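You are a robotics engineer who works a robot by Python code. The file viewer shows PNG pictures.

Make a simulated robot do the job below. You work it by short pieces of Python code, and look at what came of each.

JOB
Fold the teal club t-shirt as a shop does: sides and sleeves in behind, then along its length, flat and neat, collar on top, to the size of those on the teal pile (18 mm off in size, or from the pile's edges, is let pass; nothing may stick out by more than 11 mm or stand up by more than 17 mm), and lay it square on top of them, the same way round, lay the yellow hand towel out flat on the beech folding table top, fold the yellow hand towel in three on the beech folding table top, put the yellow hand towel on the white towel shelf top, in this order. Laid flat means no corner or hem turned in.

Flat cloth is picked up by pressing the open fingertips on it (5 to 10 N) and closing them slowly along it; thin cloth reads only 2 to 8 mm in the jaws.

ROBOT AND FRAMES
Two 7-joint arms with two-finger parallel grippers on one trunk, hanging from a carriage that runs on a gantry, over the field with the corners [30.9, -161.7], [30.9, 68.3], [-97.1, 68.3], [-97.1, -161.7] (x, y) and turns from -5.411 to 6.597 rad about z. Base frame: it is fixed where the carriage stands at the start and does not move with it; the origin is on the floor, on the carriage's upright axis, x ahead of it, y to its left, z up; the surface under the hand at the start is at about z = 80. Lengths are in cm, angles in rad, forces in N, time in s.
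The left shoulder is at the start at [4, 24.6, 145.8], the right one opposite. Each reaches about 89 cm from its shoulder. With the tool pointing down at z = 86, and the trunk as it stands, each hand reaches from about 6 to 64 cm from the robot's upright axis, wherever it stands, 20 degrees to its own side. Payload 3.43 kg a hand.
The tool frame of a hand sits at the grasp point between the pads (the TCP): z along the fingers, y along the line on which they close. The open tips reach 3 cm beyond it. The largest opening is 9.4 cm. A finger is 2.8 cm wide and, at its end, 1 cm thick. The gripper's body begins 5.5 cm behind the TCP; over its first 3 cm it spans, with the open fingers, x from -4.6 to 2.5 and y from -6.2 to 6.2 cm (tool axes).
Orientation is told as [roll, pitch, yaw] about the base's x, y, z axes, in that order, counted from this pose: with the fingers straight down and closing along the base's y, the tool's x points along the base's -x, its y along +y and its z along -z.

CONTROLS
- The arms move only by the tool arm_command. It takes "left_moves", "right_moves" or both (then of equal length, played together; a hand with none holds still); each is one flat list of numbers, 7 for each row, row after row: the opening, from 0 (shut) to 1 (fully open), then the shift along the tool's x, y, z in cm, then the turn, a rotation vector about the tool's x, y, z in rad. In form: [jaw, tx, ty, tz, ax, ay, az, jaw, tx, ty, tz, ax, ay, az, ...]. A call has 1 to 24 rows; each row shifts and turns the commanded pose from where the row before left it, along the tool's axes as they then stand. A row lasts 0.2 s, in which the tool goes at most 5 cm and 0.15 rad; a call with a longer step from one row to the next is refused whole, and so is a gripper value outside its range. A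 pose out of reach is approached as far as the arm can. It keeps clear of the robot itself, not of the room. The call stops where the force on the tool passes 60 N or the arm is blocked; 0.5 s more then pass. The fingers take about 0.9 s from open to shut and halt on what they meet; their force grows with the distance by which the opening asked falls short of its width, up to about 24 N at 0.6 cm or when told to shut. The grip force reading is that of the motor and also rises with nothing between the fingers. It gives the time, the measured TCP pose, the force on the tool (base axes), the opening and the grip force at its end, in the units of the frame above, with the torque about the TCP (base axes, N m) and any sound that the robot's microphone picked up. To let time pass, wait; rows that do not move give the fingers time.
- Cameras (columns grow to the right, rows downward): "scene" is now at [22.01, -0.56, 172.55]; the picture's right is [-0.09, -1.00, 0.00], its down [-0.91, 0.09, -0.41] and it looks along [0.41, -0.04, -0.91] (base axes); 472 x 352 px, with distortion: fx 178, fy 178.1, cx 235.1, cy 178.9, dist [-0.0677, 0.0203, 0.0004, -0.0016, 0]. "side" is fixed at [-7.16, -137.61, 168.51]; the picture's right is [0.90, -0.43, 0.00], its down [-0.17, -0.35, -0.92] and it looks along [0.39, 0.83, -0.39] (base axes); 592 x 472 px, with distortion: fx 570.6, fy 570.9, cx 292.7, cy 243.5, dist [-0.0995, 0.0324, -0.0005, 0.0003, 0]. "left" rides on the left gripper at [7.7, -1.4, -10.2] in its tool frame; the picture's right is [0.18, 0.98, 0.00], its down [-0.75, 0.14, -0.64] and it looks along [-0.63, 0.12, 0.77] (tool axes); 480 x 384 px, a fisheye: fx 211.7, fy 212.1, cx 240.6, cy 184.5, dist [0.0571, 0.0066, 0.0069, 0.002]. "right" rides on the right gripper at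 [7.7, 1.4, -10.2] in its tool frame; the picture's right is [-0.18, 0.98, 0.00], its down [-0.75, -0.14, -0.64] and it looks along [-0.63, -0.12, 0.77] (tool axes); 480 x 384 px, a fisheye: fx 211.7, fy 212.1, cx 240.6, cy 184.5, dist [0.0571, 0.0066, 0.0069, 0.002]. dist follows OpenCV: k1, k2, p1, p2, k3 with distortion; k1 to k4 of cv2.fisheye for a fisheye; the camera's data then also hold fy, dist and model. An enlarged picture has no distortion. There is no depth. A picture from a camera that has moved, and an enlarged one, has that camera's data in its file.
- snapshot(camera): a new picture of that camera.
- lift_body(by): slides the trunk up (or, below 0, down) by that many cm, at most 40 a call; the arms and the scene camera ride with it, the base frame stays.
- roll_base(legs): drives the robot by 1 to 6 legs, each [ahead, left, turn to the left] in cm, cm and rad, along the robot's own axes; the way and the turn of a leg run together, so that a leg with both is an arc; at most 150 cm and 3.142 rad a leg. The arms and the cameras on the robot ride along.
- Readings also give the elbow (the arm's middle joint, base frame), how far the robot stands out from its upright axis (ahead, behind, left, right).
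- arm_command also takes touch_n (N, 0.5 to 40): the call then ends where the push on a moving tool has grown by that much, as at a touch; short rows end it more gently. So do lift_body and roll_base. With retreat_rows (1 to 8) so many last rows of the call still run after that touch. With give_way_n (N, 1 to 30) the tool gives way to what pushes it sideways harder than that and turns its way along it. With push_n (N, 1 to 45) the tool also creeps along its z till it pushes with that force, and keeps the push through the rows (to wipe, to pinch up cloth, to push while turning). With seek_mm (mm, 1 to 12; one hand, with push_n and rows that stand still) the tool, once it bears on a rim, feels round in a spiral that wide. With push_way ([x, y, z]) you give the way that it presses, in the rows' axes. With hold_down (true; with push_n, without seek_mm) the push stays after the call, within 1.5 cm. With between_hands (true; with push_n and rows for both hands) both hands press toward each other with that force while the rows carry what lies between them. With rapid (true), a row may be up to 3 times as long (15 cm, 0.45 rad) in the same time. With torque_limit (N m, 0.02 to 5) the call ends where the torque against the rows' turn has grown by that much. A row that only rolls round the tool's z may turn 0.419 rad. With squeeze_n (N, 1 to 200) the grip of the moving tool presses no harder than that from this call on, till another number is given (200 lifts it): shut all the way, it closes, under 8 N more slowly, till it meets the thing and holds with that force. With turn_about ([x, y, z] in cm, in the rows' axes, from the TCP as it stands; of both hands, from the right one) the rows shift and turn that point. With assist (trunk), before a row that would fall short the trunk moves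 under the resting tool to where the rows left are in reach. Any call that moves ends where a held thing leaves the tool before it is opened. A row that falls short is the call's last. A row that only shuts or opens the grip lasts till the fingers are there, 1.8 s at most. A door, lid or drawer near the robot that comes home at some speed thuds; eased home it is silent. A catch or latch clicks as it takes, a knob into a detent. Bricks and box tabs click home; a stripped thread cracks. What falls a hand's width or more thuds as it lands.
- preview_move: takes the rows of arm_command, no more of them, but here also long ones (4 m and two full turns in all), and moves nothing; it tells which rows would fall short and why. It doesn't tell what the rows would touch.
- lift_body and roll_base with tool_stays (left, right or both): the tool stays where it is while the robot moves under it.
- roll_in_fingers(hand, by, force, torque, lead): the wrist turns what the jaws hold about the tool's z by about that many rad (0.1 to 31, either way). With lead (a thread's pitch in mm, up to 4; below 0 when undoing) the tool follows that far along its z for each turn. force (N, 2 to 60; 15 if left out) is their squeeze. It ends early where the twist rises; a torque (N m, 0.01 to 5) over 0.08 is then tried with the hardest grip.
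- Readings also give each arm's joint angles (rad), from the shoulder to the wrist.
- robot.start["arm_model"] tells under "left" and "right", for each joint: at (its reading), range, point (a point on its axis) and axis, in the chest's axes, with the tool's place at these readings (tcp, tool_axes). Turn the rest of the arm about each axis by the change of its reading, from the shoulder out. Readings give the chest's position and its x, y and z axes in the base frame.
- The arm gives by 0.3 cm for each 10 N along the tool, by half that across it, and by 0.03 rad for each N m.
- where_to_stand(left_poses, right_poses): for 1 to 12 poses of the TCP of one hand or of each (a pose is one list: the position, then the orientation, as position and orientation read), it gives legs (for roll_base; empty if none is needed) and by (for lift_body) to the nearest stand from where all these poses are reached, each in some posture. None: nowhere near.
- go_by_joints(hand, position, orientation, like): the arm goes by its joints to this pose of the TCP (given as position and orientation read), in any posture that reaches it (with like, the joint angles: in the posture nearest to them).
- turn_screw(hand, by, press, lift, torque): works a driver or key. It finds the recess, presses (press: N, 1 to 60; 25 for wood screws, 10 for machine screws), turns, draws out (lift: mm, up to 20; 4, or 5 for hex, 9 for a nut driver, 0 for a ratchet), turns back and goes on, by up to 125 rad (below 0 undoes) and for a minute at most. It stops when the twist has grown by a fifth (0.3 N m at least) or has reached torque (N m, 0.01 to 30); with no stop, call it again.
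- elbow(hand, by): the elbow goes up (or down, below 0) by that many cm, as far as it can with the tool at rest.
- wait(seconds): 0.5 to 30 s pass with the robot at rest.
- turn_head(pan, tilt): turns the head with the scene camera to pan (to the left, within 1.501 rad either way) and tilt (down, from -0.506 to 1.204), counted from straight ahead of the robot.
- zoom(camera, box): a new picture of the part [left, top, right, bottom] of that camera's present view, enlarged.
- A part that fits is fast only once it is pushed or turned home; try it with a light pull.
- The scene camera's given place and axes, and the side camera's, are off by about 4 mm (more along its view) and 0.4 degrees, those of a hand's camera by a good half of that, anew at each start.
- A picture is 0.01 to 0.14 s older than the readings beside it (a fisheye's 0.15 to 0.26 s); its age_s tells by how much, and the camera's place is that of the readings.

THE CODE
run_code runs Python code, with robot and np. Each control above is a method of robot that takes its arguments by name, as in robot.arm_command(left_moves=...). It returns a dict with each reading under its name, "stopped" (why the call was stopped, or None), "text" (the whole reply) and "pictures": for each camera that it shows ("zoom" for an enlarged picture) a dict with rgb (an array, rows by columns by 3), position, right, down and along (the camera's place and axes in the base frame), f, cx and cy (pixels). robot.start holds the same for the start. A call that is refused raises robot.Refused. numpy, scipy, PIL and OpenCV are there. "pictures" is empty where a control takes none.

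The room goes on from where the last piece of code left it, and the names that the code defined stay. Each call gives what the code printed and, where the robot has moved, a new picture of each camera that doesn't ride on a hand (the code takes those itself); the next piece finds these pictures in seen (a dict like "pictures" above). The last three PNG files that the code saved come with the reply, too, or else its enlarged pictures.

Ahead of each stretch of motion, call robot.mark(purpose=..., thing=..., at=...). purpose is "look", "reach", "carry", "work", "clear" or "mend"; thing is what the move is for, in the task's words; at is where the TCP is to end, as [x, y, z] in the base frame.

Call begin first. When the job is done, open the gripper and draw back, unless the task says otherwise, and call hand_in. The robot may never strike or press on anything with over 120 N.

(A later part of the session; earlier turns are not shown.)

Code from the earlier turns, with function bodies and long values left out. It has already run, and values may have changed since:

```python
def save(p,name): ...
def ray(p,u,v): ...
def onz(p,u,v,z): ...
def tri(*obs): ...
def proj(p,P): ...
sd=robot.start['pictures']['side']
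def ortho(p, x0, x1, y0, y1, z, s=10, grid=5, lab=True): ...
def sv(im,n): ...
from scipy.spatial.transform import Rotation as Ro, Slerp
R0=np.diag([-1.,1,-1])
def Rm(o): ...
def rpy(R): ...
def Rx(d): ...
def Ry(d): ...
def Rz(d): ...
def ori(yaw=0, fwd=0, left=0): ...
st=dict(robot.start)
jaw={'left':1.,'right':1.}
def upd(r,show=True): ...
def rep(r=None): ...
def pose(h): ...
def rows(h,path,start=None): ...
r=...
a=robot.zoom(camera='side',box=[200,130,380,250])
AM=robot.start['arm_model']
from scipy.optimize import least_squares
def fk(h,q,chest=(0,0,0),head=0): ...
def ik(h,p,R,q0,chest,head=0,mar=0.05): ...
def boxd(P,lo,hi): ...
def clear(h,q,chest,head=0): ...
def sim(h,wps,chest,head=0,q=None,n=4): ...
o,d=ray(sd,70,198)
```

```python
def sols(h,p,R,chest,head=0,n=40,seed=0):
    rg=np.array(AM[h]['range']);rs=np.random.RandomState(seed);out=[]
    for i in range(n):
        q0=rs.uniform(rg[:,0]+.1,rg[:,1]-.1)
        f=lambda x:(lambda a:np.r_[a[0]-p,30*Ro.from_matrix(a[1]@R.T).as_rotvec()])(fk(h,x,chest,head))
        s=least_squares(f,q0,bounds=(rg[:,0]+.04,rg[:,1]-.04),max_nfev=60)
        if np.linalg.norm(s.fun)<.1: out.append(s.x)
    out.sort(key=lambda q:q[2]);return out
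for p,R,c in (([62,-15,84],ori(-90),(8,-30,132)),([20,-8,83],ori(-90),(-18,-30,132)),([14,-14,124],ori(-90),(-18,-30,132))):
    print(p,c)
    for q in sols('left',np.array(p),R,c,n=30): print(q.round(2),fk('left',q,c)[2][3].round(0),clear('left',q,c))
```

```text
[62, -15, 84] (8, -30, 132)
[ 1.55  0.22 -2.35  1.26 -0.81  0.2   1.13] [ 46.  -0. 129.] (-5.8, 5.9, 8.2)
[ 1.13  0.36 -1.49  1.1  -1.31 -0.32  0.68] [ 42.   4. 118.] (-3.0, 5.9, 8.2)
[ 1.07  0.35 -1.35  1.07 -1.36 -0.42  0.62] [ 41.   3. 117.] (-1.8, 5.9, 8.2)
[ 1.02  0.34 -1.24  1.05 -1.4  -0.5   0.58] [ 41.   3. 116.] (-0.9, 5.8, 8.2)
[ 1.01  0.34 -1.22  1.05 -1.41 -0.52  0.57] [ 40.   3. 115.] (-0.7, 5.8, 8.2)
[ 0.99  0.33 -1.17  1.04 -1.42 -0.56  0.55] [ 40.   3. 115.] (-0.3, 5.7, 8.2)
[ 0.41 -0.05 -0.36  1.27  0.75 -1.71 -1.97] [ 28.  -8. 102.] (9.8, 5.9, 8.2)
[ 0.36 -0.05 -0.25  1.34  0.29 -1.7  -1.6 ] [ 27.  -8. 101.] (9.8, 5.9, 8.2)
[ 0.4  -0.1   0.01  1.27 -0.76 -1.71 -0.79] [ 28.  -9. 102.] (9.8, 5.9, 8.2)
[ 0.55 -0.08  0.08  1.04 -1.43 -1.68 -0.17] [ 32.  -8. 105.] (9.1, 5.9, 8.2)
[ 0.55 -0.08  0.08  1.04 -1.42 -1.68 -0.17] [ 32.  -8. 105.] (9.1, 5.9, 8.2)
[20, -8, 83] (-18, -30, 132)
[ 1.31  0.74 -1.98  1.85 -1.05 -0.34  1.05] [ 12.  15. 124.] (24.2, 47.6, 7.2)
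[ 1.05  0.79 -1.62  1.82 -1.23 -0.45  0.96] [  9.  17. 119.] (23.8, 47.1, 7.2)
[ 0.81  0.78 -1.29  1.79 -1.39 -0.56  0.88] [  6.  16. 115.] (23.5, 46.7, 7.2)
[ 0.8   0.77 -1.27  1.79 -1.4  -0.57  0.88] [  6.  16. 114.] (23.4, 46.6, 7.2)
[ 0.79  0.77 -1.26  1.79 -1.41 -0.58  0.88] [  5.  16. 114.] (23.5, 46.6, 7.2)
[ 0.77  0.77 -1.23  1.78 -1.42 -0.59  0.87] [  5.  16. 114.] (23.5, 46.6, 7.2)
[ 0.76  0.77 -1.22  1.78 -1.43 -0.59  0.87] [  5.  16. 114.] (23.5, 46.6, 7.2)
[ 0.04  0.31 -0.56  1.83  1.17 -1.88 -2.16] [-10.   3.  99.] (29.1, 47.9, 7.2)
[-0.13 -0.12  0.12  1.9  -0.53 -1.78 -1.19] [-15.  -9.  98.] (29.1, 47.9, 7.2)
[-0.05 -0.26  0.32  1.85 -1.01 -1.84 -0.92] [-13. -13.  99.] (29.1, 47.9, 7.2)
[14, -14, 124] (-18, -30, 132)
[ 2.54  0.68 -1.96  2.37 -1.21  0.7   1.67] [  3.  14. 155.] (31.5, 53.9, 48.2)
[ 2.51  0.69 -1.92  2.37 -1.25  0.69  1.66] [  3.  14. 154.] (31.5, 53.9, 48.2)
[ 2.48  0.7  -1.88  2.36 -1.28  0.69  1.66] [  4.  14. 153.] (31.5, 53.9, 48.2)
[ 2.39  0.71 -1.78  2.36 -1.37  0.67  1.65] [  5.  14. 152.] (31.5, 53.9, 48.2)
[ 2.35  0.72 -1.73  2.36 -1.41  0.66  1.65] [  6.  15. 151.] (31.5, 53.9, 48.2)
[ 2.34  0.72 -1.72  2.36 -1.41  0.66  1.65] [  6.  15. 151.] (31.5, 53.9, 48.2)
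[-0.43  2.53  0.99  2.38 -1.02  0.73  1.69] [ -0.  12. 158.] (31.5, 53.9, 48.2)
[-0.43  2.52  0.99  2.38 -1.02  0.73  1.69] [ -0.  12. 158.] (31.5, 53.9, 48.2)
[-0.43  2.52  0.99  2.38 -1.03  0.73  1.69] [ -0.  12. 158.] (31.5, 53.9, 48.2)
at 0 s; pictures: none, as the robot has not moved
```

```python
qd=np.array([0.3,0.1,-0.1,1.3,0.1,-1.6,-1.5])
c=(-30,-26,140)
for h,y,yw in(('left',-8,-90),('right',-41,90)):
    q0,e=ik(h,np.array([20.5,y,92]),ori(yw),qd,c);print(h,q0.round(2),e)
    qs=np.array(st[h+'_joint angles'])
    for u in np.linspace(0,1,9):
        q=qs+(q0-qs)*u;a=fk(h,q,c);print('  ',a[0].round(0),a[1][:,2].round(1),a[2][3].round(0),clear(h,q,c))
    q=sim(h,[([20.5,y,83],ori(yw)),([20,y-1,105],ori(yw,30)),([14,y-2,130],ori(yw,70)),([38,y-2,106],ori(yw,45))],c,q=q0)
    for c2 in ((-15,-26,140),(0,-26,140)):
        q=sim(h,[([38,y-2,106],ori(yw,45))],c2,q=q)
    q=sim(h,[([48,y-2,95],ori(yw,22)),([58,y-2,84],ori(yw,0)),([64,y-2,84],ori(yw,0))],c2,q=q)
```

```text
left [ 0.23 -0.02 -0.16  1.51  0.07 -1.75 -1.48] 0.0003845980273261183
   [ 31.  -5. 136.] [ 0. -0. -1.] [  1.   2. 160.] (27.2, 39.2, 60.7)
   [ 33. -17. 125.] [ 0.1 -0.1 -1. ] [  5.   0. 153.] (16.2, 36.0, 49.1)
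   [ 32. -30. 118.] [ 0.2 -0.3 -0.9] [  8.  -1. 146.] (20.4, 37.2, 41.2)
   [ 31. -41. 116.] [ 0.3 -0.6 -0.8] [  8.  -2. 138.] (25.0, 40.4, 37.6)
   [ 32. -46. 119.] [ 0.5 -0.7 -0.6] [  7.  -2. 130.] (27.8, 41.9, 37.2)
   [ 35. -43. 120.] [ 0.7 -0.6 -0.5] [  3.  -3. 123.] (25.1, 40.3, 36.4)
   [ 37. -33. 114.] [ 0.7 -0.3 -0.6] [ -1.  -3. 117.] (19.9, 38.0, 31.5)
   [ 33. -19. 103.] [ 0.5 -0.  -0.9] [ -8.  -3. 111.] (17.6, 39.2, 24.5)
   [21. -8. 92.] [-0.  0. -1.] [-15.  -3. 108.] (25.5, 47.4, 16.2)
l [20.5 -8.  83. ] err 0.0/0.0 q [ 0.24 -0.03 -0.13  1.25 -0.04 -1.49 -1.39] el [-15.  -3. 108.] clr shelf,wall,table [26.1 47.4  7.2]
l [ 20.  -9. 105.] err 0.0/0.0 q [ 0.07  0.13 -0.27  2.05 -0.09 -1.58 -1.19] el [-21.   2. 107.] clr shelf,wall,table [27.9 48.6 12.1]
l [ 14. -10. 130.] err 4.2/4.2 q [ 0.33 -0.08 -0.09  2.46 -1.42 -1.73 -0.17] el [-12.  -4. 109.] clr shelf,wall,table [30.8 55.5 30.3]
l [ 38. -10. 106.] err 0.0/0.0 q [ 0.77  0.48 -0.83  1.47 -0.6  -1.01 -0.15] el [ -3.  12. 119.] clr shelf,wall,table [12.4 36.7 25. ]
l [ 38. -10. 106.] err 0.0/0.0 q [ 0.45  0.64 -0.73  2.01 -0.72 -1.25  0.03] el [  3.  17. 116.] clr shelf,wall,table [ 2.  25.5 25. ]
l [ 38. -10. 106.] err 0.0/0.0 q [ 0.45  0.91 -1.06  2.42 -0.67 -1.44  0.36] el [ 15.  24. 120.] clr shelf,wall,table [ 2.  25.5 25. ]
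l [ 48. -10.  95.] err 0.0/0.0 q [ 0.15  0.19 -0.23  1.78 -1.11 -1.43 -0.2 ] el [ 12.   4. 107.] clr shelf,wall,table [ 5.7 23.2 17.1]
l [ 58. -10.  84.] err 0.0/0.0 q [ 0.68  0.06 -0.34  0.68 -0.81 -1.21 -0.56] el [ 28.  -0. 116.] clr shelf,wall,table [3.8 9.9 8.2]
l [ 64. -10.  84.] err 0.6/0.6 q [ 0.92 -0.11 -0.09  0.18 -0.01 -1.1  -1.42] el [ 33.  -5. 122.] clr shelf,wall,table [0.6 4.5 8.2]
right [ 0.25 -0.04 -0.22  1.49  0.09 -1.74 -1.43] 0.0003586998512170004
   [ 30. -49. 136.] [ 0. -0. -1.] [  0. -56. 161.] (42.2, 40.0, 59.8)
   [ 33. -37. 125.] [ 0.1  0.1 -1. ] [  5. -55. 154.] (30.3, 36.5, 49.1)
   [ 32. -24. 118.] [ 0.2  0.3 -0.9] [  7. -53. 147.] (19.4, 37.2, 41.7)
   [ 31. -12. 117.] [ 0.3  0.6 -0.8] [  8. -52. 139.] (16.8, 40.2, 38.2)
   [ 32.  -7. 120.] [ 0.5  0.7 -0.5] [  7. -51. 131.] (18.3, 41.8, 37.7)
   [ 35.  -9. 120.] [ 0.7  0.5 -0.5] [  4. -50. 123.] (17.3, 40.6, 36.8)
   [ 37. -19. 115.] [ 0.7  0.3 -0.6] [ -1. -49. 117.] (16.3, 38.6, 31.7)
   [ 33. -31. 104.] [ 0.5  0.  -0.9] [ -7. -49. 112.] (23.5, 39.6, 24.7)
   [ 21. -41.  92.] [-0.  0. -1.] [-15. -49. 108.] (37.7, 47.4, 16.2)
r [ 20.5 -41.   83. ] err 0.0/0.0 q [ 0.26 -0.05 -0.2   1.23 -0.03 -1.49 -1.34] el [-14. -48. 108.] clr shelf,wall,table [38.1 47.4  7.2]
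r [ 20. -42. 105.] err 0.0/0.0 q [ 0.09  0.15 -0.31  2.05 -0.08 -1.59 -1.15] el [-20. -55. 107.] clr shelf,wall,table [39.8 48.6 12.1]
r [ 14. -43. 130.] err 4.5/4.5 q [ 0.33 -0.09 -0.04  2.46 -1.42 -1.69 -0.2 ] el [-12. -48. 109.] clr shelf,wall,table [42.3 55.5 30.3]
r [ 38. -43. 106.] err 0.0/0.0 q [ 0.74  0.48 -0.79  1.48 -0.59 -1.01 -0.19] el [ -3. -64. 119.] clr shelf,wall,table [31.4 36.7 25. ]
r [ 38. -43. 106.] err 0.0/0.0 q [ 0.42  0.65 -0.69  2.02 -0.71 -1.24 -0.  ] el [  3. -70. 115.] clr shelf,wall,table [27.9 25.5 25. ]
r [ 38. -43. 106.] err 0.0/0.0 q [ 0.49  0.96 -1.11  2.43 -0.64 -1.41  0.37] el [ 16. -77. 122.] clr shelf,wall,table [27.9 25.5 25. ]
r [ 48. -43.  95.] err 0.0/0.0 q [ 0.19  0.23 -0.24  1.76 -1.25 -1.39 -0.04] el [ 13. -58. 108.] clr shelf,wall,table [28.4 23.2 17.1]
r [ 58. -43.  84.] err 0.0/0.0 q [ 0.71  0.09 -0.39  0.65 -0.89 -1.15 -0.48] el [ 28. -53. 116.] clr shelf,wall,table [27.8  9.9  8.2]
r [ 64. -43.  84.] err 0.5/0.5 q [ 0.92 -0.1  -0.08  0.18 -0.01 -1.1  -1.44] el [ 33. -47. 122.] clr shelf,wall,table [28.9  4.4  8.2]
at 0 s; pictures: none, as the robot has not moved
```

```python
from scipy.interpolate import PchipInterpolator
def mkpath(starts,wps,v=3.5,w=0.12,n=None,ease=True):
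    # starts: {h:(p,R,j)}; wps: {h:[(p,R,j),...]} of equal length; a smooth path through them
    hs=list(wps);K=len(wps[hs[0]]);P={h:[starts[h]]+[tuple(x) for x in wps[h]] for h in hs};d=[]
    for k in range(K):
        d.append(max(1e-2,max(max(np.linalg.norm(np.array(P[h][k+1][0],float)-P[h][k][0])/v,Ro.from_matrix(P[h][k][1].T@P[h][k+1][1]).magnitude()/w) for h in hs)))
    s=np.r_[0,np.cumsum(d)]
    N=n or max(1,int(np.ceil(s[-1]+(2 if ease and s[-1]>2 else 0))))
    wt=np.ones(N)
    if ease and N>=5: wt[[0,-1]]=.35;wt[[1,-2]]=.75
    t=np.minimum(np.cumsum(wt)/wt.sum()*s[-1],s[-1]);out={}
    for h in hs:
        pp=PchipInterpolator(s,np.array([x[0] for x in P[h]],float))(t)
        rr=Slerp(s,Ro.from_matrix([x[1] for x in P[h]]))(t).as_matrix()
        jj=np.interp(t,s,[x[2] for x in P[h]])
        out[h]=list(zip(pp,rr,np.clip(jj,0,1)))
    return out
def norm(h,ws):
    o=[];R=pose(h)[1];j=jaw[h]
    for x in ws:
        if len(x)>1 and x[1] is not None: R=x[1]
        if len(x)>2 and x[2] is not None: j=x[2]
        o.append((np.array(x[0],float),R,j))
    return o
def go(L=None,R=None,v=3.5,w=0.12,n=None,ease=True,preview=False,show=True,check=True,**kw):
    wps={h:norm(h,x) for h,x in(('left',L),('right',R)) if x is not None}
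    starts={h:(*pose(h),jaw[h]) for h in wps}
    pa=mkpath(starts,wps,v,w,n,ease);N=len(next(iter(pa.values())))
    if preview or check:
        k=max(1,int(np.ceil(N/24)));idx=sorted(set(list(range(k-1,N,k))+[N-1]))[-24:]
        t=robot.preview_move(**{h+'_moves':rows(h,[pa[h][i] for i in idx]) for h in pa})['text']
        if preview or 'every row is in reach' not in t:
            print('PREVIEW',N,t)
            if preview: return pa
            raise RuntimeError('not in reach')
    m=int(np.ceil(N/24));cuts=np.linspace(0,N,m+1).round().astype(int)
    for a,b in zip(cuts[:-1],cuts[1:]):
        r=robot.arm_command(**{h+'_moves':rows(h,pa[h][a:b],None if a==0 else pa[h][a-1][:2]) for h in pa},**kw)
        for h in pa: jaw[h]=float(pa[h][b-1][2])
        upd(r,False)
        if r['stopped']: break
    if show: rep(r)
    return r
def snap(c): return robot.snapshot(camera=c)['pictures'][c]
def zoomat(c,pts,pad=6,p=None):
    p=p or snap(c);uv=proj(p,pts);H,W=p['rgb'].shape[:2]
    b=[max(0,uv[:,0].min()-pad),max(0,uv[:,1].min()-pad),min(W,uv[:,0].max()+pad),min(H,uv[:,1].max()+pad)]
    return robot.zoom(camera=c,box=[int(round(x)) for x in b])['pictures']['zoom']
def rect(x0,x1,y0,y1,z): return [[x,y,z] for x in(x0,x1) for y in(y0,y1)]
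def top(c,x0,x1,y0,y1,z=80.2,s=12,grid=5):
    return ortho(zoomat(c,rect(x0,x1,y0,y1,z),2),x0,x1,y0,y1,z,s,grid)
robot.mark(purpose='reach',thing='teal club t-shirt',at=[20.5,-8,83])
r=upd(robot.roll_base(legs=[[-22,-25,0]]));print(r['text'])
r=upd(robot.lift_body(by=-9))
```

```text
l p [38.1, -4.43, 142.35] o [ 0.   -0.    0.01] F [0.1, -0.1, -0.3] w 9.38 g 0.0 el [8.5, 2.3, 166.0]
r p [37.63, -47.92, 141.38] o [0.   0.   0.01] F [1.0, -1.4, 0.3] w 9.38 g 0.1 el [8.2, -55.7, 166.5]
t 2.4 base [-22.33, -25.43, 0.01] chest [-22.48, -25.58, 145.84]
time: 2.4
left_position: [38.1, -4.43, 142.35]
left_orientation: [0.0, -0.002, 0.009]
left_ft_force: [0.1, -0.1, -0.3]
left_ft_torque: [0.07, 0.07, -0.05]
left_width: 9.38
left_grip_force: 0.0
left_joint angles: [2.278, 0.15, -2.416, 1.021, -1.408, 0.946, 2.208]
left_elbow: [8.5, 2.3, 166.0]
right_position: [37.63, -47.92, 141.38]
right_orientation: [0.0, 0.0, 0.01]
right_ft_force: [1.0, -1.4, 0.3]
right_ft_torque: [0.19, 0.32, 0.05]
right_width: 9.38
right_grip_force: 0.1
right_joint angles: [2.306, 0.232, -2.416, 1.131, -1.358, 0.899, 2.251]
right_elbow: [8.2, -55.7, 166.5]
trunk travel left (down, up): [-69.1, 9.0]
robot x, y, heading: [-22.33, -25.43, 0.01]
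stands out: [66.0, 9.0, 36.0, 39.0]
chest position: [-22.48, -25.58, 145.84]
chest axes: [[1.0, 0.0092, 0.0], [-0.0092, 1.0, 0.0], [0.0, 0.0, 1.0]]
head pan, tilt: [-0.094, 1.147]
l p [38.12, -4.48, 133.46] o [ 0.   -0.    0.01] F [0.5, 1.2, -0.1] w 9.38 g 0.1 el [8.5, 2.2, 157.0]
r p [37.64, -47.99, 132.42] o [0.   0.   0.01] F [0.7, 0.0, -0.3] w 9.38 g 0.0 el [8.1, -55.7, 157.6]
t 4.1 base [-22.36, -25.47, 0.01] chest [-22.49, -25.61, 136.84]
at 4 s; pictures: scene, side
```

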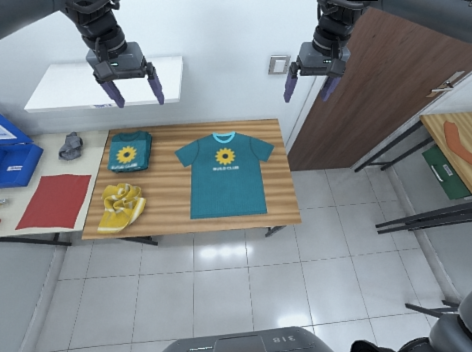

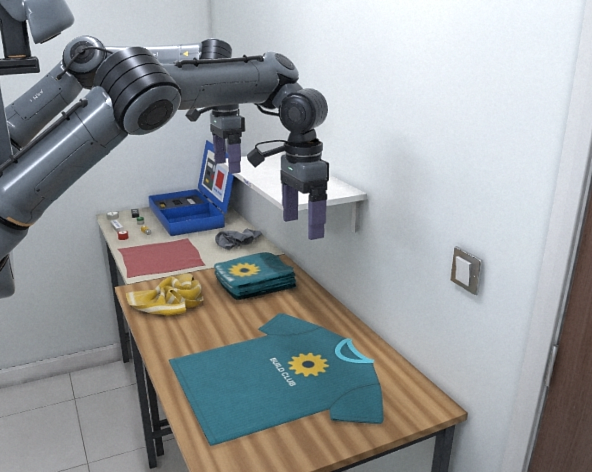

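```python
robot.mark(purpose='reach',thing='teal club t-shirt hem corners',at=[20.9,-8.2,83])
go(L=[([22,-8.0,100],ori(-80),.45),([20.9,-8.2,88],ori(-90),.4)],R=[([22,-41.5,100],ori(80),.45),([20.9,-40.8,88],ori(90),.4)],v=4.2,w=.13)
print(st['left_joint angles'],st['right_joint angles'])
cl,cr=snap('left'),snap('right')
sv(np.hstack([cl['rgb'],cr['rgb']]),'a.png')
sv(np.hstack([ortho(cl,10,30,-16,2,80.2,25,1*2),ortho(cr,10,30,-51,-33,80.2,25,2)]),'b.png')
```

```text
l p [20.84, -8.23, 87.89] o [-0.    0.   -1.57] F [0.1, 1.4, 2.3] w 3.91 g 0.1 el [11.9, 12.8, 131.6]
r p [20.86, -40.79, 87.92] o [-0.    0.    1.57] F [1.0, -1.3, 0.3] w 3.91 g 0.1 el [13.3, -62.0, 132.1]
t 7.8 base [-22.36, -25.47, 0.01] chest [-22.5, -25.62, 136.9]
[1.456, 0.485, -2.157, 1.655, -0.941, -0.152, 1.141] [1.477, 0.438, -2.19, 1.66, -0.92, -0.143, 1.211]
at 8 s; pictures: scene, side, a.png, b.png
```

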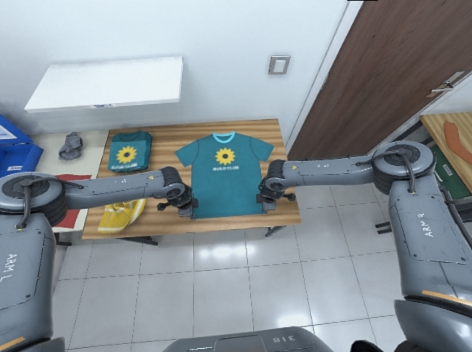

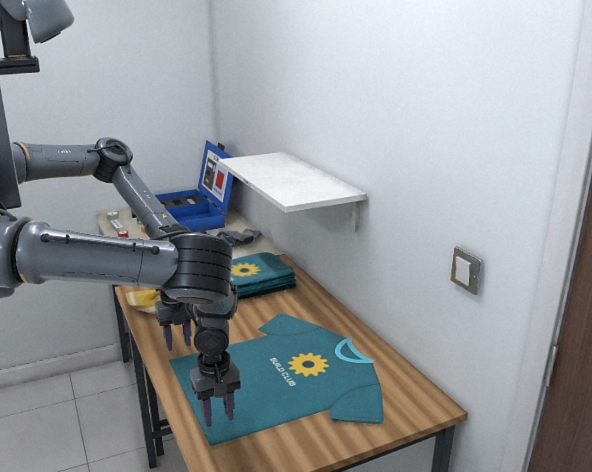

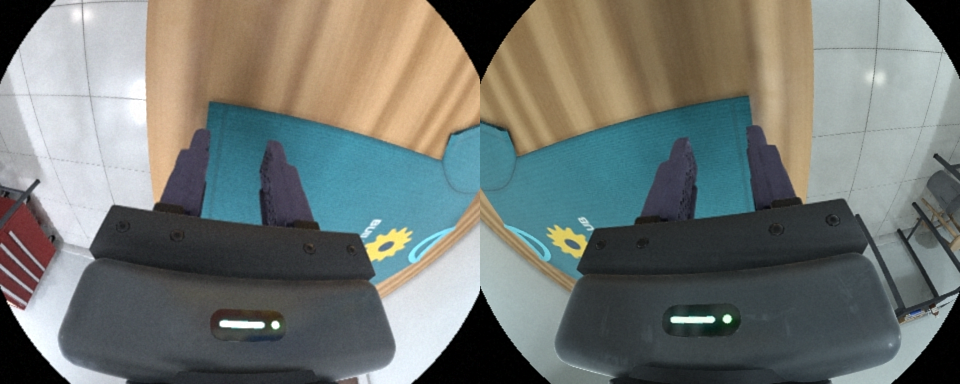

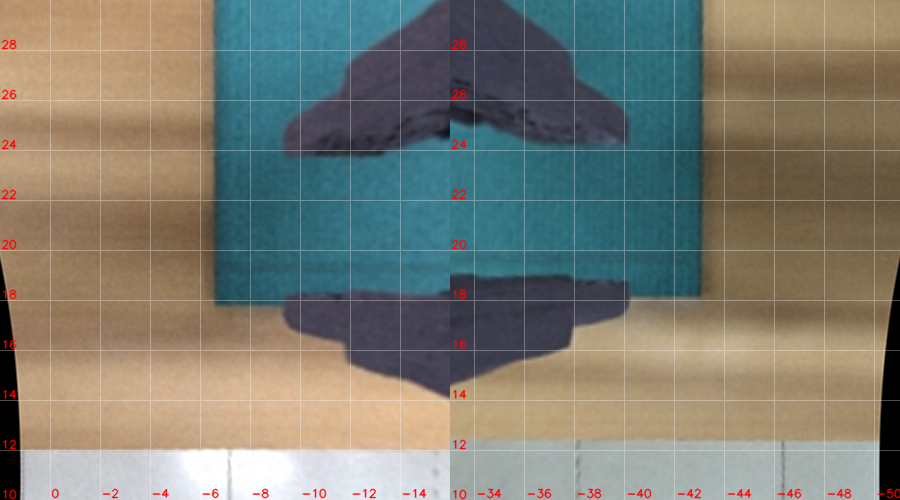

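```python
def still(js): return sum([[float(j),0,0,0,0,0,0] for j in js],[])
def pinch(hs=('left','right'),n=7,pre=4,k=7,**kw):
    r=robot.arm_command(**{h+'_moves':still([jaw[h]]*pre+list(np.linspace(jaw[h],0,k+1)[1:])+[0,0]) for h in hs},push_n=n,**kw)
    for h in hs: jaw[h]=0.
    return upd(r)
def hands(n='a.png'):
    global cl,cr
    cl,cr=snap('left'),snap('right');sv(np.hstack([cl['rgb'],cr['rgb']]),n)
go(L=[([21.15,-8.2,83.5],)],R=[([21.0,-41.1,83.5],)],v=1.5)
r=pinch();print(r['text'])
hands()
p=zoomat('side',rect(14,30,-46,-34,80)+[[20,-40,88]]);save(p,'b.png')
```

```text
l p [21.14, -8.19, 83.52] o [-0.    0.   -1.57] F [-0.4, 0.5, 2.1] w 3.6 g 0.1 el [11.9, 11.4, 128.7]
r p [21.0, -41.04, 83.55] o [-0.    0.    1.57] F [0.5, -0.6, 0.8] w 3.6 g 0.1 el [12.6, -61.5, 128.2]
t 9.8 base [-22.36, -25.47, 0.01] chest [-22.5, -25.62, 136.83]
l p [21.26, -8.24, 83.27] o [-0.   -0.   -1.57] F [-1.9, -0.3, 10.1] w 0.37 g 24.0 el [11.9, 11.4, 128.5]
r p [21.05, -41.02, 83.26] o [ 0.   -0.    1.57] F [0.2, -1.8, 8.0] w 0.44 g 23.5 el [12.6, -61.5, 128.0]
t 14.4 base [-22.36, -25.48, 0.01] chest [-22.47, -25.63, 136.84]
time: 14.4
left_position: [21.26, -8.24, 83.27]
left_orientation: [-0.004, -0.004, -1.571]
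left_ft_force: [-1.9, -0.3, 10.1]
left_mean force: [-0.6, 0.09, 6.12]
left_ft_torque: [0.13, 0.06, 0.03]
left_width: 0.37
left_grip_force: 24.0
left_joint angles: [1.361, 0.438, -2.175, 1.52, -0.867, -0.152, 1.075]
left_elbow: [11.9, 11.4, 128.5]
right_position: [21.05, -41.02, 83.26]
right_orientation: [0.004, -0.003, 1.572]
right_ft_force: [0.2, -1.8, 8.0]
right_mean force: [0.4, -0.99, 6.12]
right_ft_torque: [0.1, 0.34, -0.16]
right_width: 0.44
right_grip_force: 23.5
right_joint angles: [1.344, 0.424, -2.147, 1.525, -0.892, -0.173, 1.108]
right_elbow: [12.6, -61.5, 128.0]
left joints allow a turn about the tool's z of: [4.189, -2.269]
right joints allow a turn about the tool's z of: [2.094, -4.363]
trunk travel left (down, up): [-60.1, 18.0]
robot x, y, heading: [-22.36, -25.48, 0.01]
stands out: [51.0, 9.0, 45.0, 44.0]
chest position: [-22.47, -25.63, 136.84]
chest axes: [[1.0, 0.0092, 0.0004], [-0.0092, 1.0, -0.0002], [-0.0004, 0.0002, 1.0]]
head pan, tilt: [-0.094, 1.147]
at 14 s; pictures: scene, side, a.png, b.png
```

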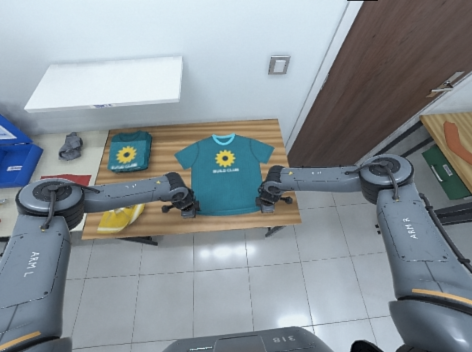

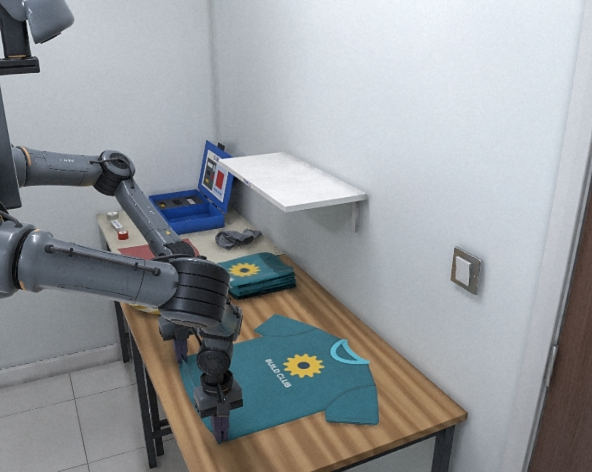

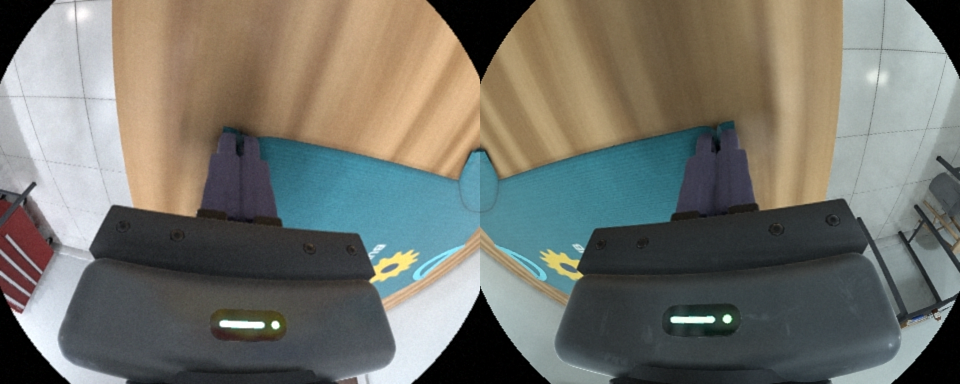

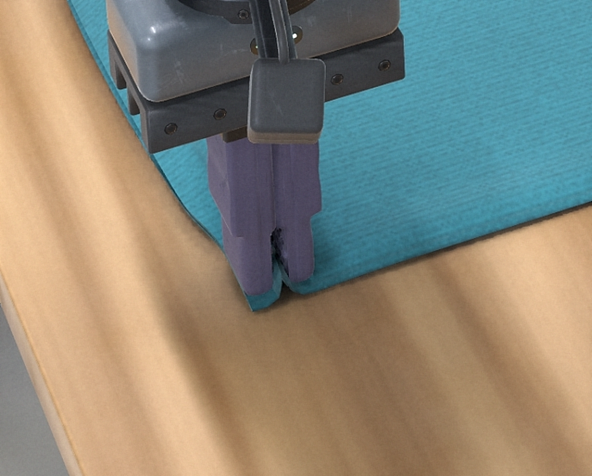

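```python
robot.mark(purpose='work',thing='teal club t-shirt: turn it face down',at=[16,-9.2,130])
go(L=[([21.5,-8.3,88],),([21,-8.6,105],)],R=[([21.4,-41.2,88],),([21,-41.5,105],)],v=2.6)
hands()
p=zoomat('side',rect(12,60,-54,4,80)+[[20,-8,108]]);save(p,'b.png')
p=zoomat('scene',rect(12,60,-54,4,80)+[[20,-8,108],[20,-42,108]]);save(p,'c.png')
```

```text
l p [20.81, -8.55, 104.73] o [-0.   -0.   -1.57] F [0.6, 0.2, -1.1] w 0.37 g 24.0 el [10.3, 16.2, 141.1]
r p [20.83, -41.49, 104.75] o [ 0.   -0.    1.57] F [1.9, -1.4, -0.8] w 0.44 g 24.2 el [11.2, -66.8, 140.6]
t 17.1 base [-22.36, -25.48, 0.01] chest [-22.5, -25.61, 136.81]
at 17 s; pictures: scene, side, a.png, b.png, c.png
```

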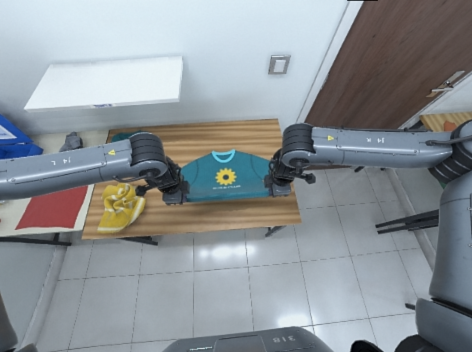

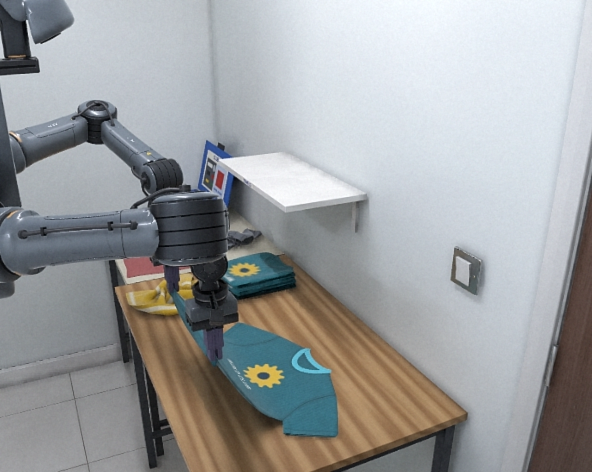

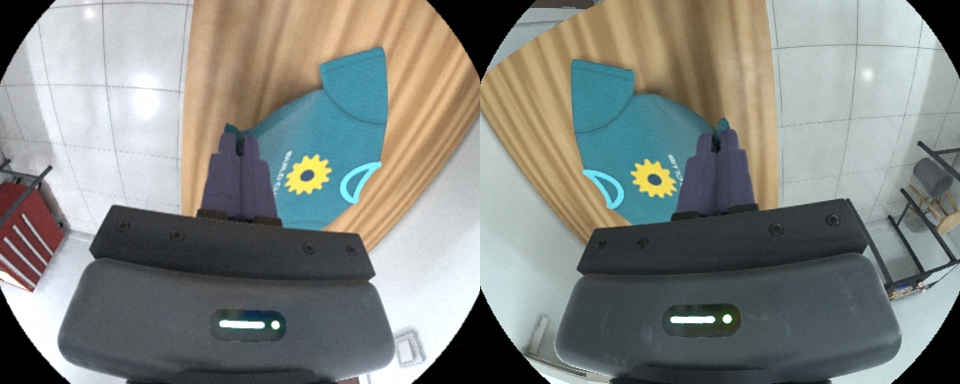

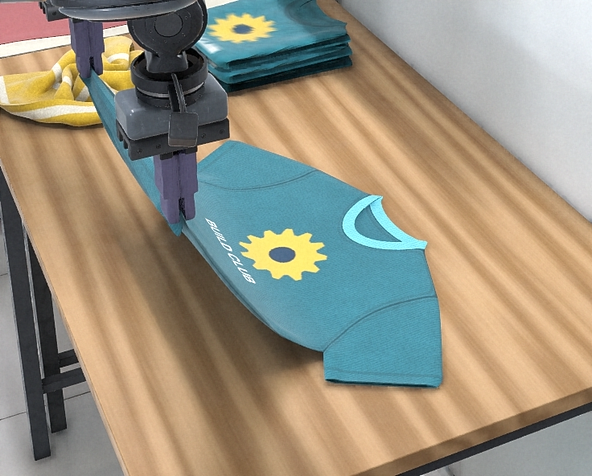

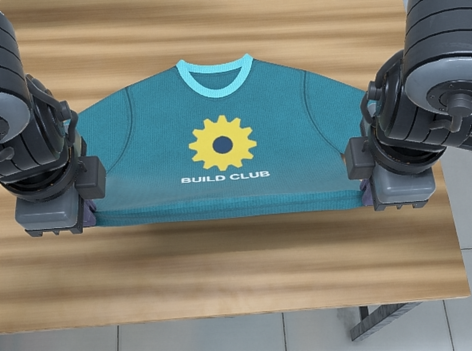

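```python
go(L=[([18,-9.0,120],),([15,-9.3,131],)],R=[([18,-41.9,120],),([15,-42.2,131],)],v=2.6)
print(st['left_joint angles'])
hands()
p=zoomat('side',rect(8,30,-54,4,80)+[[15,-8,130],[15,-42,130]]);save(p,'b.png')
p=zoomat('scene',rect(8,30,-54,4,80)+[[15,-8,120],[15,-42,120]]);save(p,'c.png')
```

```text
l p [14.92, -9.45, 130.97] o [-0.   -0.   -1.57] F [1.3, 0.5, -1.0] w 0.37 g 23.8 el [-0.8, 16.1, 160.1]
r p [14.88, -42.19, 130.97] o [ 0.   -0.    1.57] F [0.9, 0.4, -1.4] w 0.44 g 23.5 el [-1.1, -67.7, 160.5]
t 20.5 base [-22.36, -25.47, 0.01] chest [-22.5, -25.61, 136.86]
[2.525, 0.604, -2.016, 2.147, -1.269, 0.719, 1.466]
at 22 s; pictures: scene, side, a.png, b.png, c.png
```

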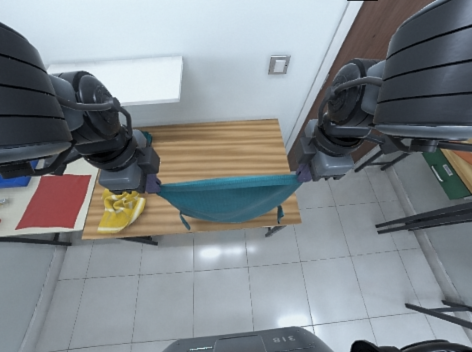

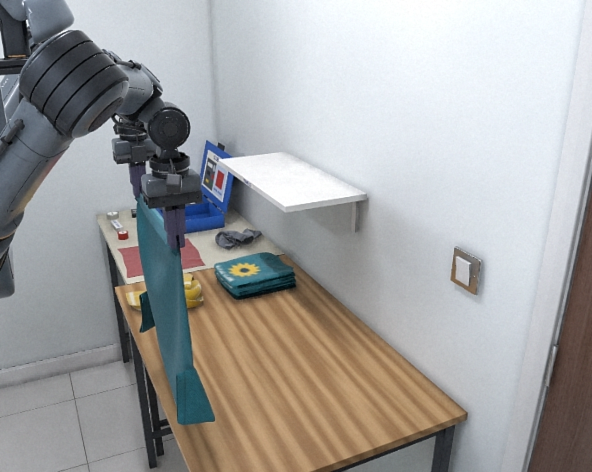

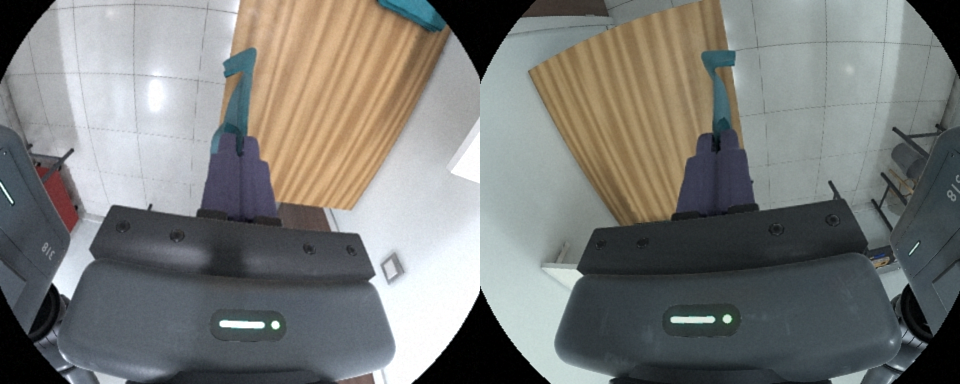

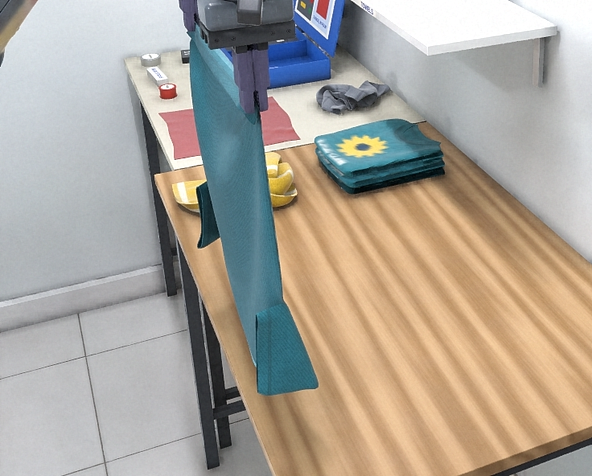

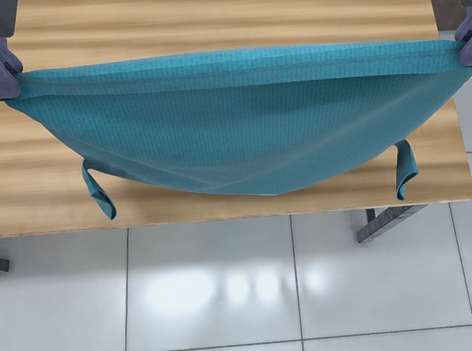

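```python
p=zoomat('scene',rect(9,20,-34,-16,80),4);save(p,'a.png');A=p
p=zoomat('side',rect(8,24,-46,-6,80)+[[15,-40,96]],4);save(p,'b.png');B=p
p1=robot.zoom(camera='left',box=[190,30,300,140])['pictures']['zoom'];p2=robot.zoom(camera='right',box=[180,30,290,140])['pictures']['zoom']
sv(np.hstack([p1['rgb'],p2['rgb']]),'c.png')
for z in (80,82,84): print(z,proj(A,[[14.5,-19.5,z],[14.5,-32,z]]).round(),proj(B,[[14.5,-19.5,z],[14.5,-32,z]]).round())
```

```text
80 [[113. 178.]
 [375. 155.]] [[231. 153.]
 [281. 268.]]
82 [[109. 170.]
 [378. 147.]] [[229. 128.]
 [279. 242.]]
84 [[105. 162.]
 [380. 139.]] [[226. 103.]
 [276. 215.]]
at 22 s; pictures: a.png, b.png, c.png
```

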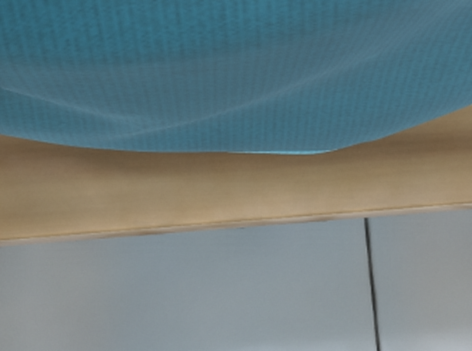

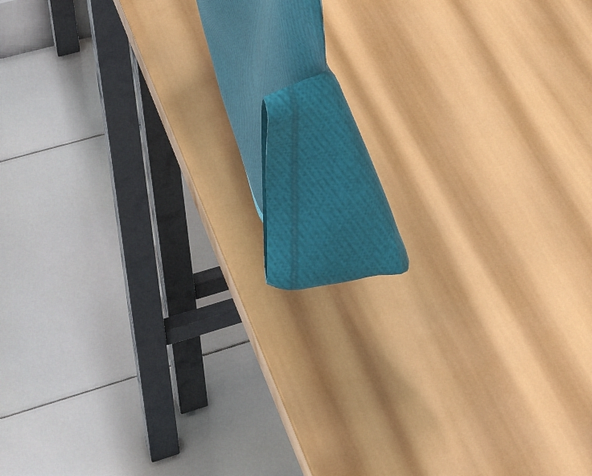

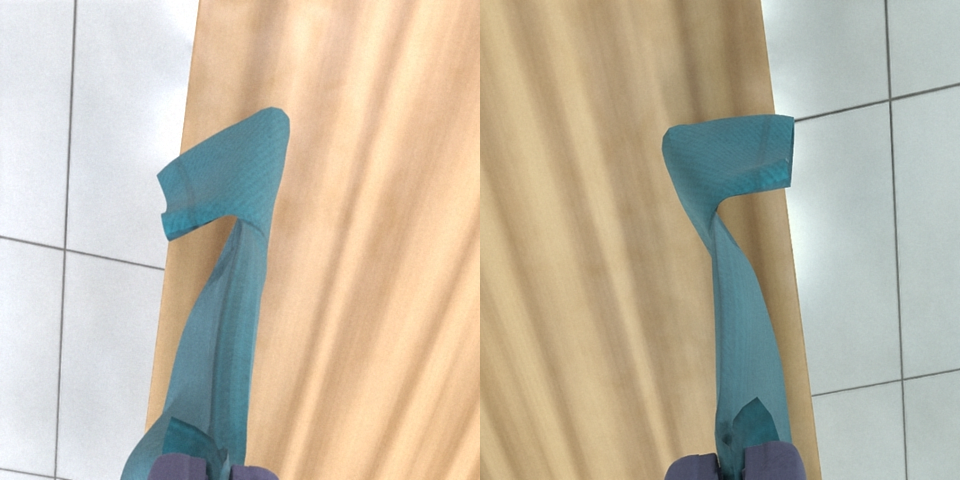

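```python
def T(p,R,j=None): return (np.array(p,float)-3*R[:,2],R,j)
def tip(h): p,R=pose(h);return p+3*R[:,2]
pts=[(16,126.3,0),(19.5,123.5,3),(26,117,12),(36,107,25),(42,101,30)]
go(L=[T([x,-9.4,z],ori(-90,t)) for x,z,t in pts],R=[T([x,-42.2,z],ori(90,t)) for x,z,t in pts],v=2.4)
print(st['left_joint angles'])
hands()
p=zoomat('side',rect(8,50,-54,4,80)+[[42,-8,105],[42,-42,105]]);save(p,'b.png')
p=zoomat('scene',rect(8,50,-54,4,80)+[[42,-8,102],[42,-42,102]]);save(p,'c.png')
```

```text
l p [40.6, -9.28, 103.65] o [ 0.53  0.   -1.57] F [-0.4, 0.5, 1.7] w 0.34 g 24.1 el [12.8, 11.1, 140.9]
r p [40.66, -42.24, 103.71] o [-0.53  0.    1.57] F [0.6, -0.6, -1.0] w 0.44 g 24.3 el [13.0, -63.0, 140.5]
t 26.3 base [-22.36, -25.47, 0.01] chest [-22.51, -25.61, 136.9]
[1.751, 0.429, -2.173, 1.539, -0.808, -0.295, 1.089]
at 27 s; pictures: scene, side, a.png, b.png, c.png
```

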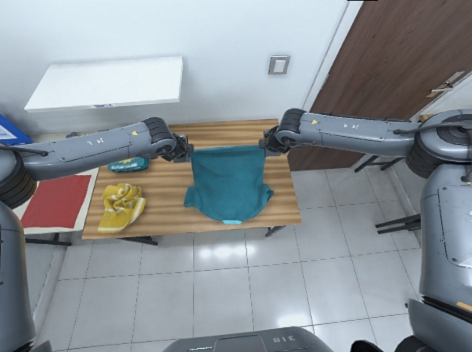

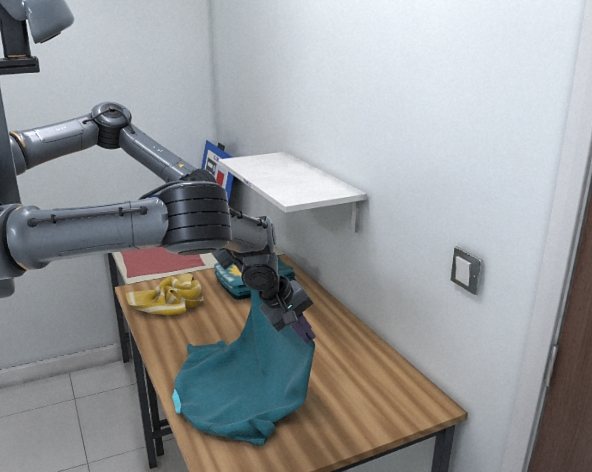

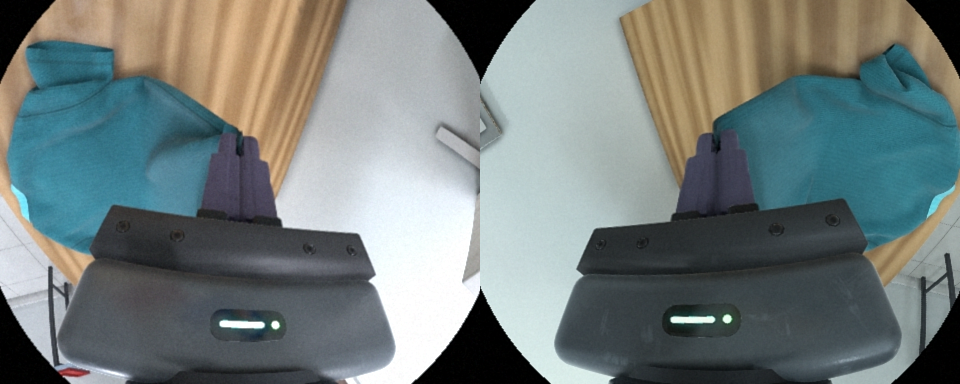

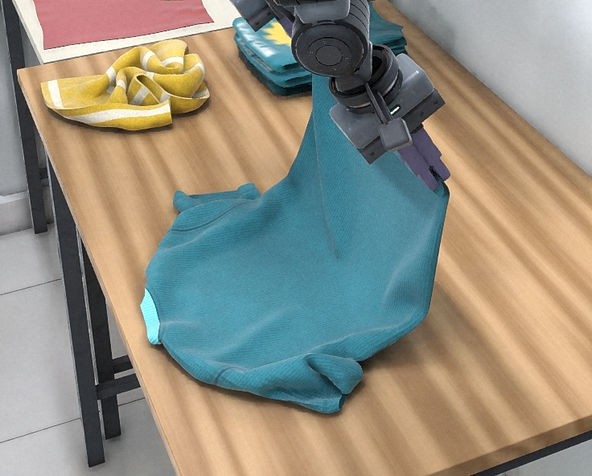

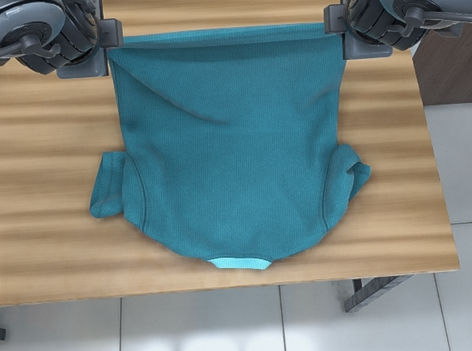

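```python
robot.mark(purpose='work',thing='teal club t-shirt: lay it face down, elbows low under the shelf',at=[58,-9.4,85])
r=upd(robot.elbow(hand='left',by=-34));print(r['text'][:200]);print(st['left_joint angles'])
```

```text
l p [40.56, -9.31, 103.66] o [ 0.53  0.   -1.57] F [-0.1, 0.4, 0.8] w 0.34 g 24.1 el [3.2, 3.8, 111.3]
r p [40.65, -42.23, 103.71] o [-0.53  0.    1.57] F [0.2, 0.4, -0.6] w 0.44 g 23.9 el [13.0, -63.0, 140.5]
t 30.0 base [-22.36, -25.47, 0.01] chest [-22.5, -25.6, 136.85]
time: 30.0
left_position: [40.56, -9.31, 103.66]
left_orientation: [0.527, 0.0, -1.566]
left_ft_force: [-0.1, 0.4, 0.8]
left_ft_torque: [-0.16, 0.14, -0.12]
left_width: 0.34
left_grip_force: 24.1
left
[0.62, 0.157, -0.25, 1.454, -1.223, -1.384, -0.119]
at 30 s; pictures: scene, side
```

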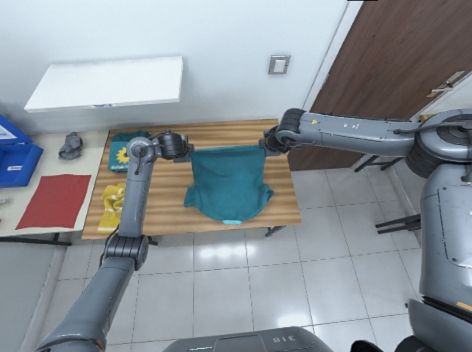

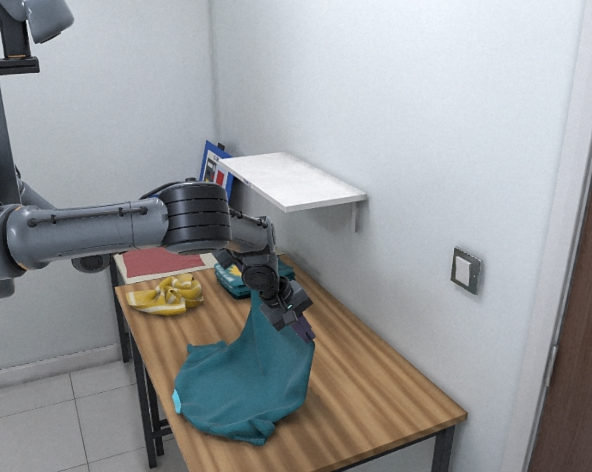

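```python
r=upd(robot.elbow(hand='right',by=-34));print(st['right_joint angles'])
for bx in (0,5):
  for h,y,yw in(('left',-9.4,-90),('right',-42.2,90)):
    q=np.array(st[h+'_joint angles']);p,R=pose(h)
    for x in np.linspace(-22,bx,4)[1:]:
        q,e=ik(h,p,R,q,(x,-25.6,136.85))
    print(bx,h,q.round(2),e)
    q=sim(h,[T([51,y,91],ori(yw,18)),T([59,y,82],ori(yw,0)),T([64,y,81],ori(yw,0))],(bx,-25.6,136.85),q=q)
```

```text
l p [40.58, -9.33, 103.67] o [ 0.53 -0.   -1.57] F [0.5, 0.7, 0.6] w 0.34 g 24.3 el [3.2, 3.9, 111.3]
r p [40.66, -42.29, 103.72] o [-0.53  0.    1.57] F [0.5, 0.4, -0.2] w 0.44 g 23.8 el [3.2, -54.5, 110.8]
t 33.6 base [-22.36, -25.48, 0.01] chest [-22.49, -25.64, 136.84]
[0.597, 0.152, -0.195, 1.475, -1.229, -1.405, -0.154]
0 left [-0.12 -0.28  0.1   2.31 -1.21 -1.74 -0.61] 0.0007129222310260316
l [50.1 -9.4 93.9] err 0.0/0.0 q [ 0.17 -0.03 -0.02  1.74 -1.01 -1.61 -0.55] el [ 13.  -2. 104.] clr shelf,wall,table [ 3.3 20.5 16.1]
l [59.  -9.4 85. ] err 0.0/0.0 q [ 0.62  0.01 -0.15  0.85 -0.76 -1.43 -0.7 ] el [ 26.  -1. 111.] clr shelf,wall,table [2.7 8.9 9.2]
l [64.  -9.4 84. ] err 0.0/0.0 q [ 0.9  -0.04 -0.23  0.33 -0.45 -1.19 -0.98] el [ 32.  -3. 118.] clr shelf,wall,table [2.  3.9 8.2]
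0 right [-0.11 -0.29  0.12  2.31 -1.21 -1.74 -0.64] 0.0007344960908972178
r [ 50.1 -42.2  93.9] err 0.0/0.0 q [ 0.16 -0.03 -0.01  1.74 -1.01 -1.61 -0.56] el [ 13. -49. 104.] clr shelf,wall,table [26.9 20.5 16.1]
r [ 59.  -42.2  85. ] err 0.0/0.0 q [ 0.62  0.02 -0.14  0.86 -0.76 -1.43 -0.71] el [ 26. -50. 111.] clr shelf,wall,table [26.7  8.9  9.2]
r [ 64.  -42.2  84. ] err 0.0/0.0 q [ 0.9  -0.03 -0.23  0.34 -0.46 -1.19 -0.97] el [ 32. -49. 118.] clr shelf,wall,table [28.7  3.9  8.2]
5 left [-0.28 -0.25  0.07  2.45 -1.19 -1.7  -0.61] 0.0005675379626605445
l [50.1 -9.4 93.9] err 0.0/0.0 q [ 0.02 -0.07 -0.    1.91 -1.   -1.65 -0.59] el [ 13.  -3. 103.] clr shelf,wall,table [ 3.3 20.5 15.6]
l [59.  -9.4 85. ] err 0.0/0.0 q [ 0.42 -0.02 -0.05  1.15 -0.82 -1.57 -0.7 ] el [ 26.  -2. 107.] clr shelf,wall,table [2.7 8.9 9.2]
l [64.  -9.4 84. ] err 0.0/0.0 q [ 0.62  0.02 -0.17  0.82 -0.71 -1.4  -0.74] el [ 31.  -1. 111.] clr shelf,wall,table [5.6 3.9 8.2]
5 right [-0.28 -0.27  0.09  2.45 -1.19 -1.7  -0.64] 0.0006040479942217643
r [ 50.1 -42.2  93.9] err 0.0/0.0 q [ 0.01 -0.07  0.01  1.91 -1.   -1.65 -0.6 ] el [ 13. -48. 103.] clr shelf,wall,table [26.9 20.5 15.6]
r [ 59.  -42.2  85. ] err 0.0/0.0 q [ 0.42 -0.02 -0.04  1.15 -0.82 -1.57 -0.7 ] el [ 26. -49. 107.] clr shelf,wall,table [26.7  8.9  9.2]
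r [ 64.  -42.2  84. ] err 0.0/0.0 q [ 0.62  0.02 -0.16  0.83 -0.71 -1.4  -0.75] el [ 31. -50. 111.] clr shelf,wall,table [28.7  3.9  8.2]
at 34 s; pictures: scene, side
```

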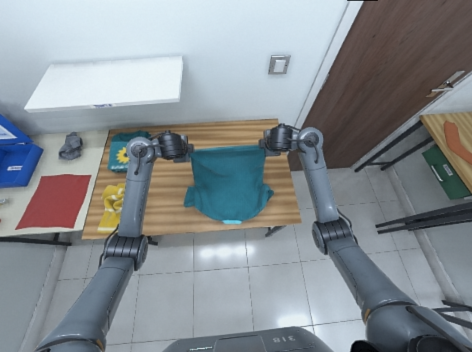

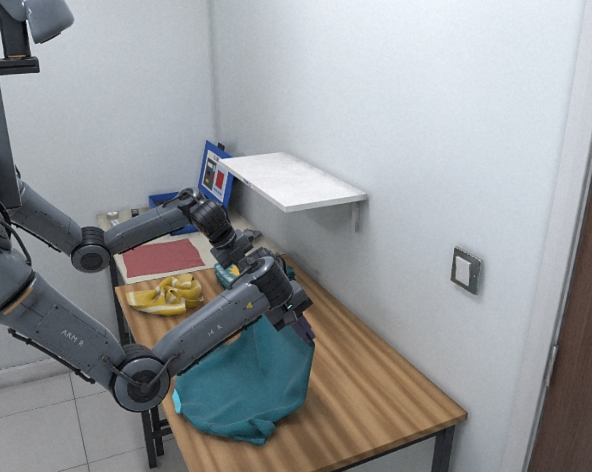

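```python
r=upd(robot.roll_base(legs=[[25,-0.25,0]],tool_stays='both'));print(st['left_joint angles'],st['right_joint angles'])
def cl_now():
    for h in('left','right'): print(h,'clear shelf,wall,table',clear(h,st[h+'_joint angles'],st['chest position'],st['robot x, y, heading'][2]),st[h+'_joint angles'])
pts=[(49,93.5,30),(55,87,22)]
go(L=[T([x,-9.4,z],ori(-90,t)) for x,z,t in pts],R=[T([x,-42.3,z],ori(90,t)) for x,z,t in pts],v=2.2)
cl_now()
hands()
p=zoomat('side',rect(8,65,-54,4,80));save(p,'b.png')
sv(top('scene',8,72,-58,8),'c.png')
```

```text
l p [40.75, -9.23, 103.63] o [ 0.53  0.   -1.57] F [2.1, 0.9, -0.3] w 0.34 g 24.3 el [4.5, -5.0, 106.7]
r p [40.81, -42.15, 103.67] o [-0.53  0.    1.57] F [0.2, -0.4, -1.3] w 0.44 g 23.9 el [4.5, -45.4, 106.5]
t 36.5 base [-14.74, -25.85, 0.006] chest [-14.5, -25.54, 136.84]
[0.372, -0.136, 0.101, 1.751, -1.48, -1.686, -0.218] [0.361, -0.148, 0.145, 1.772, -1.48, -1.698, -0.255]
l p [53.85, -9.44, 89.85] o [ 0.39  0.   -1.57] F [-0.3, 0.6, 0.9] w 0.34 g 23.8 el [15.3, 3.2, 115.2]
r p [53.85, -42.31, 89.85] o [-0.39  0.    1.57] F [0.1, -1.4, 0.2] w 0.44 g 24.4 el [15.1, -55.0, 114.7]
t 39.4 base [-14.73, -25.85, 0.006] chest [-14.48, -25.54, 136.84]
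left clear shelf,wall,table (5.6, 17.3, 11.9) [0.801, 0.168, -0.609, 0.833, -0.698, -0.981, -0.445]
right clear shelf,wall,table (27.9, 17.5, 11.9) [0.773, 0.202, -0.583, 0.88, -0.709, -0.99, -0.442]
at 40 s; pictures: scene, side, a.png, b.png, c.png
```

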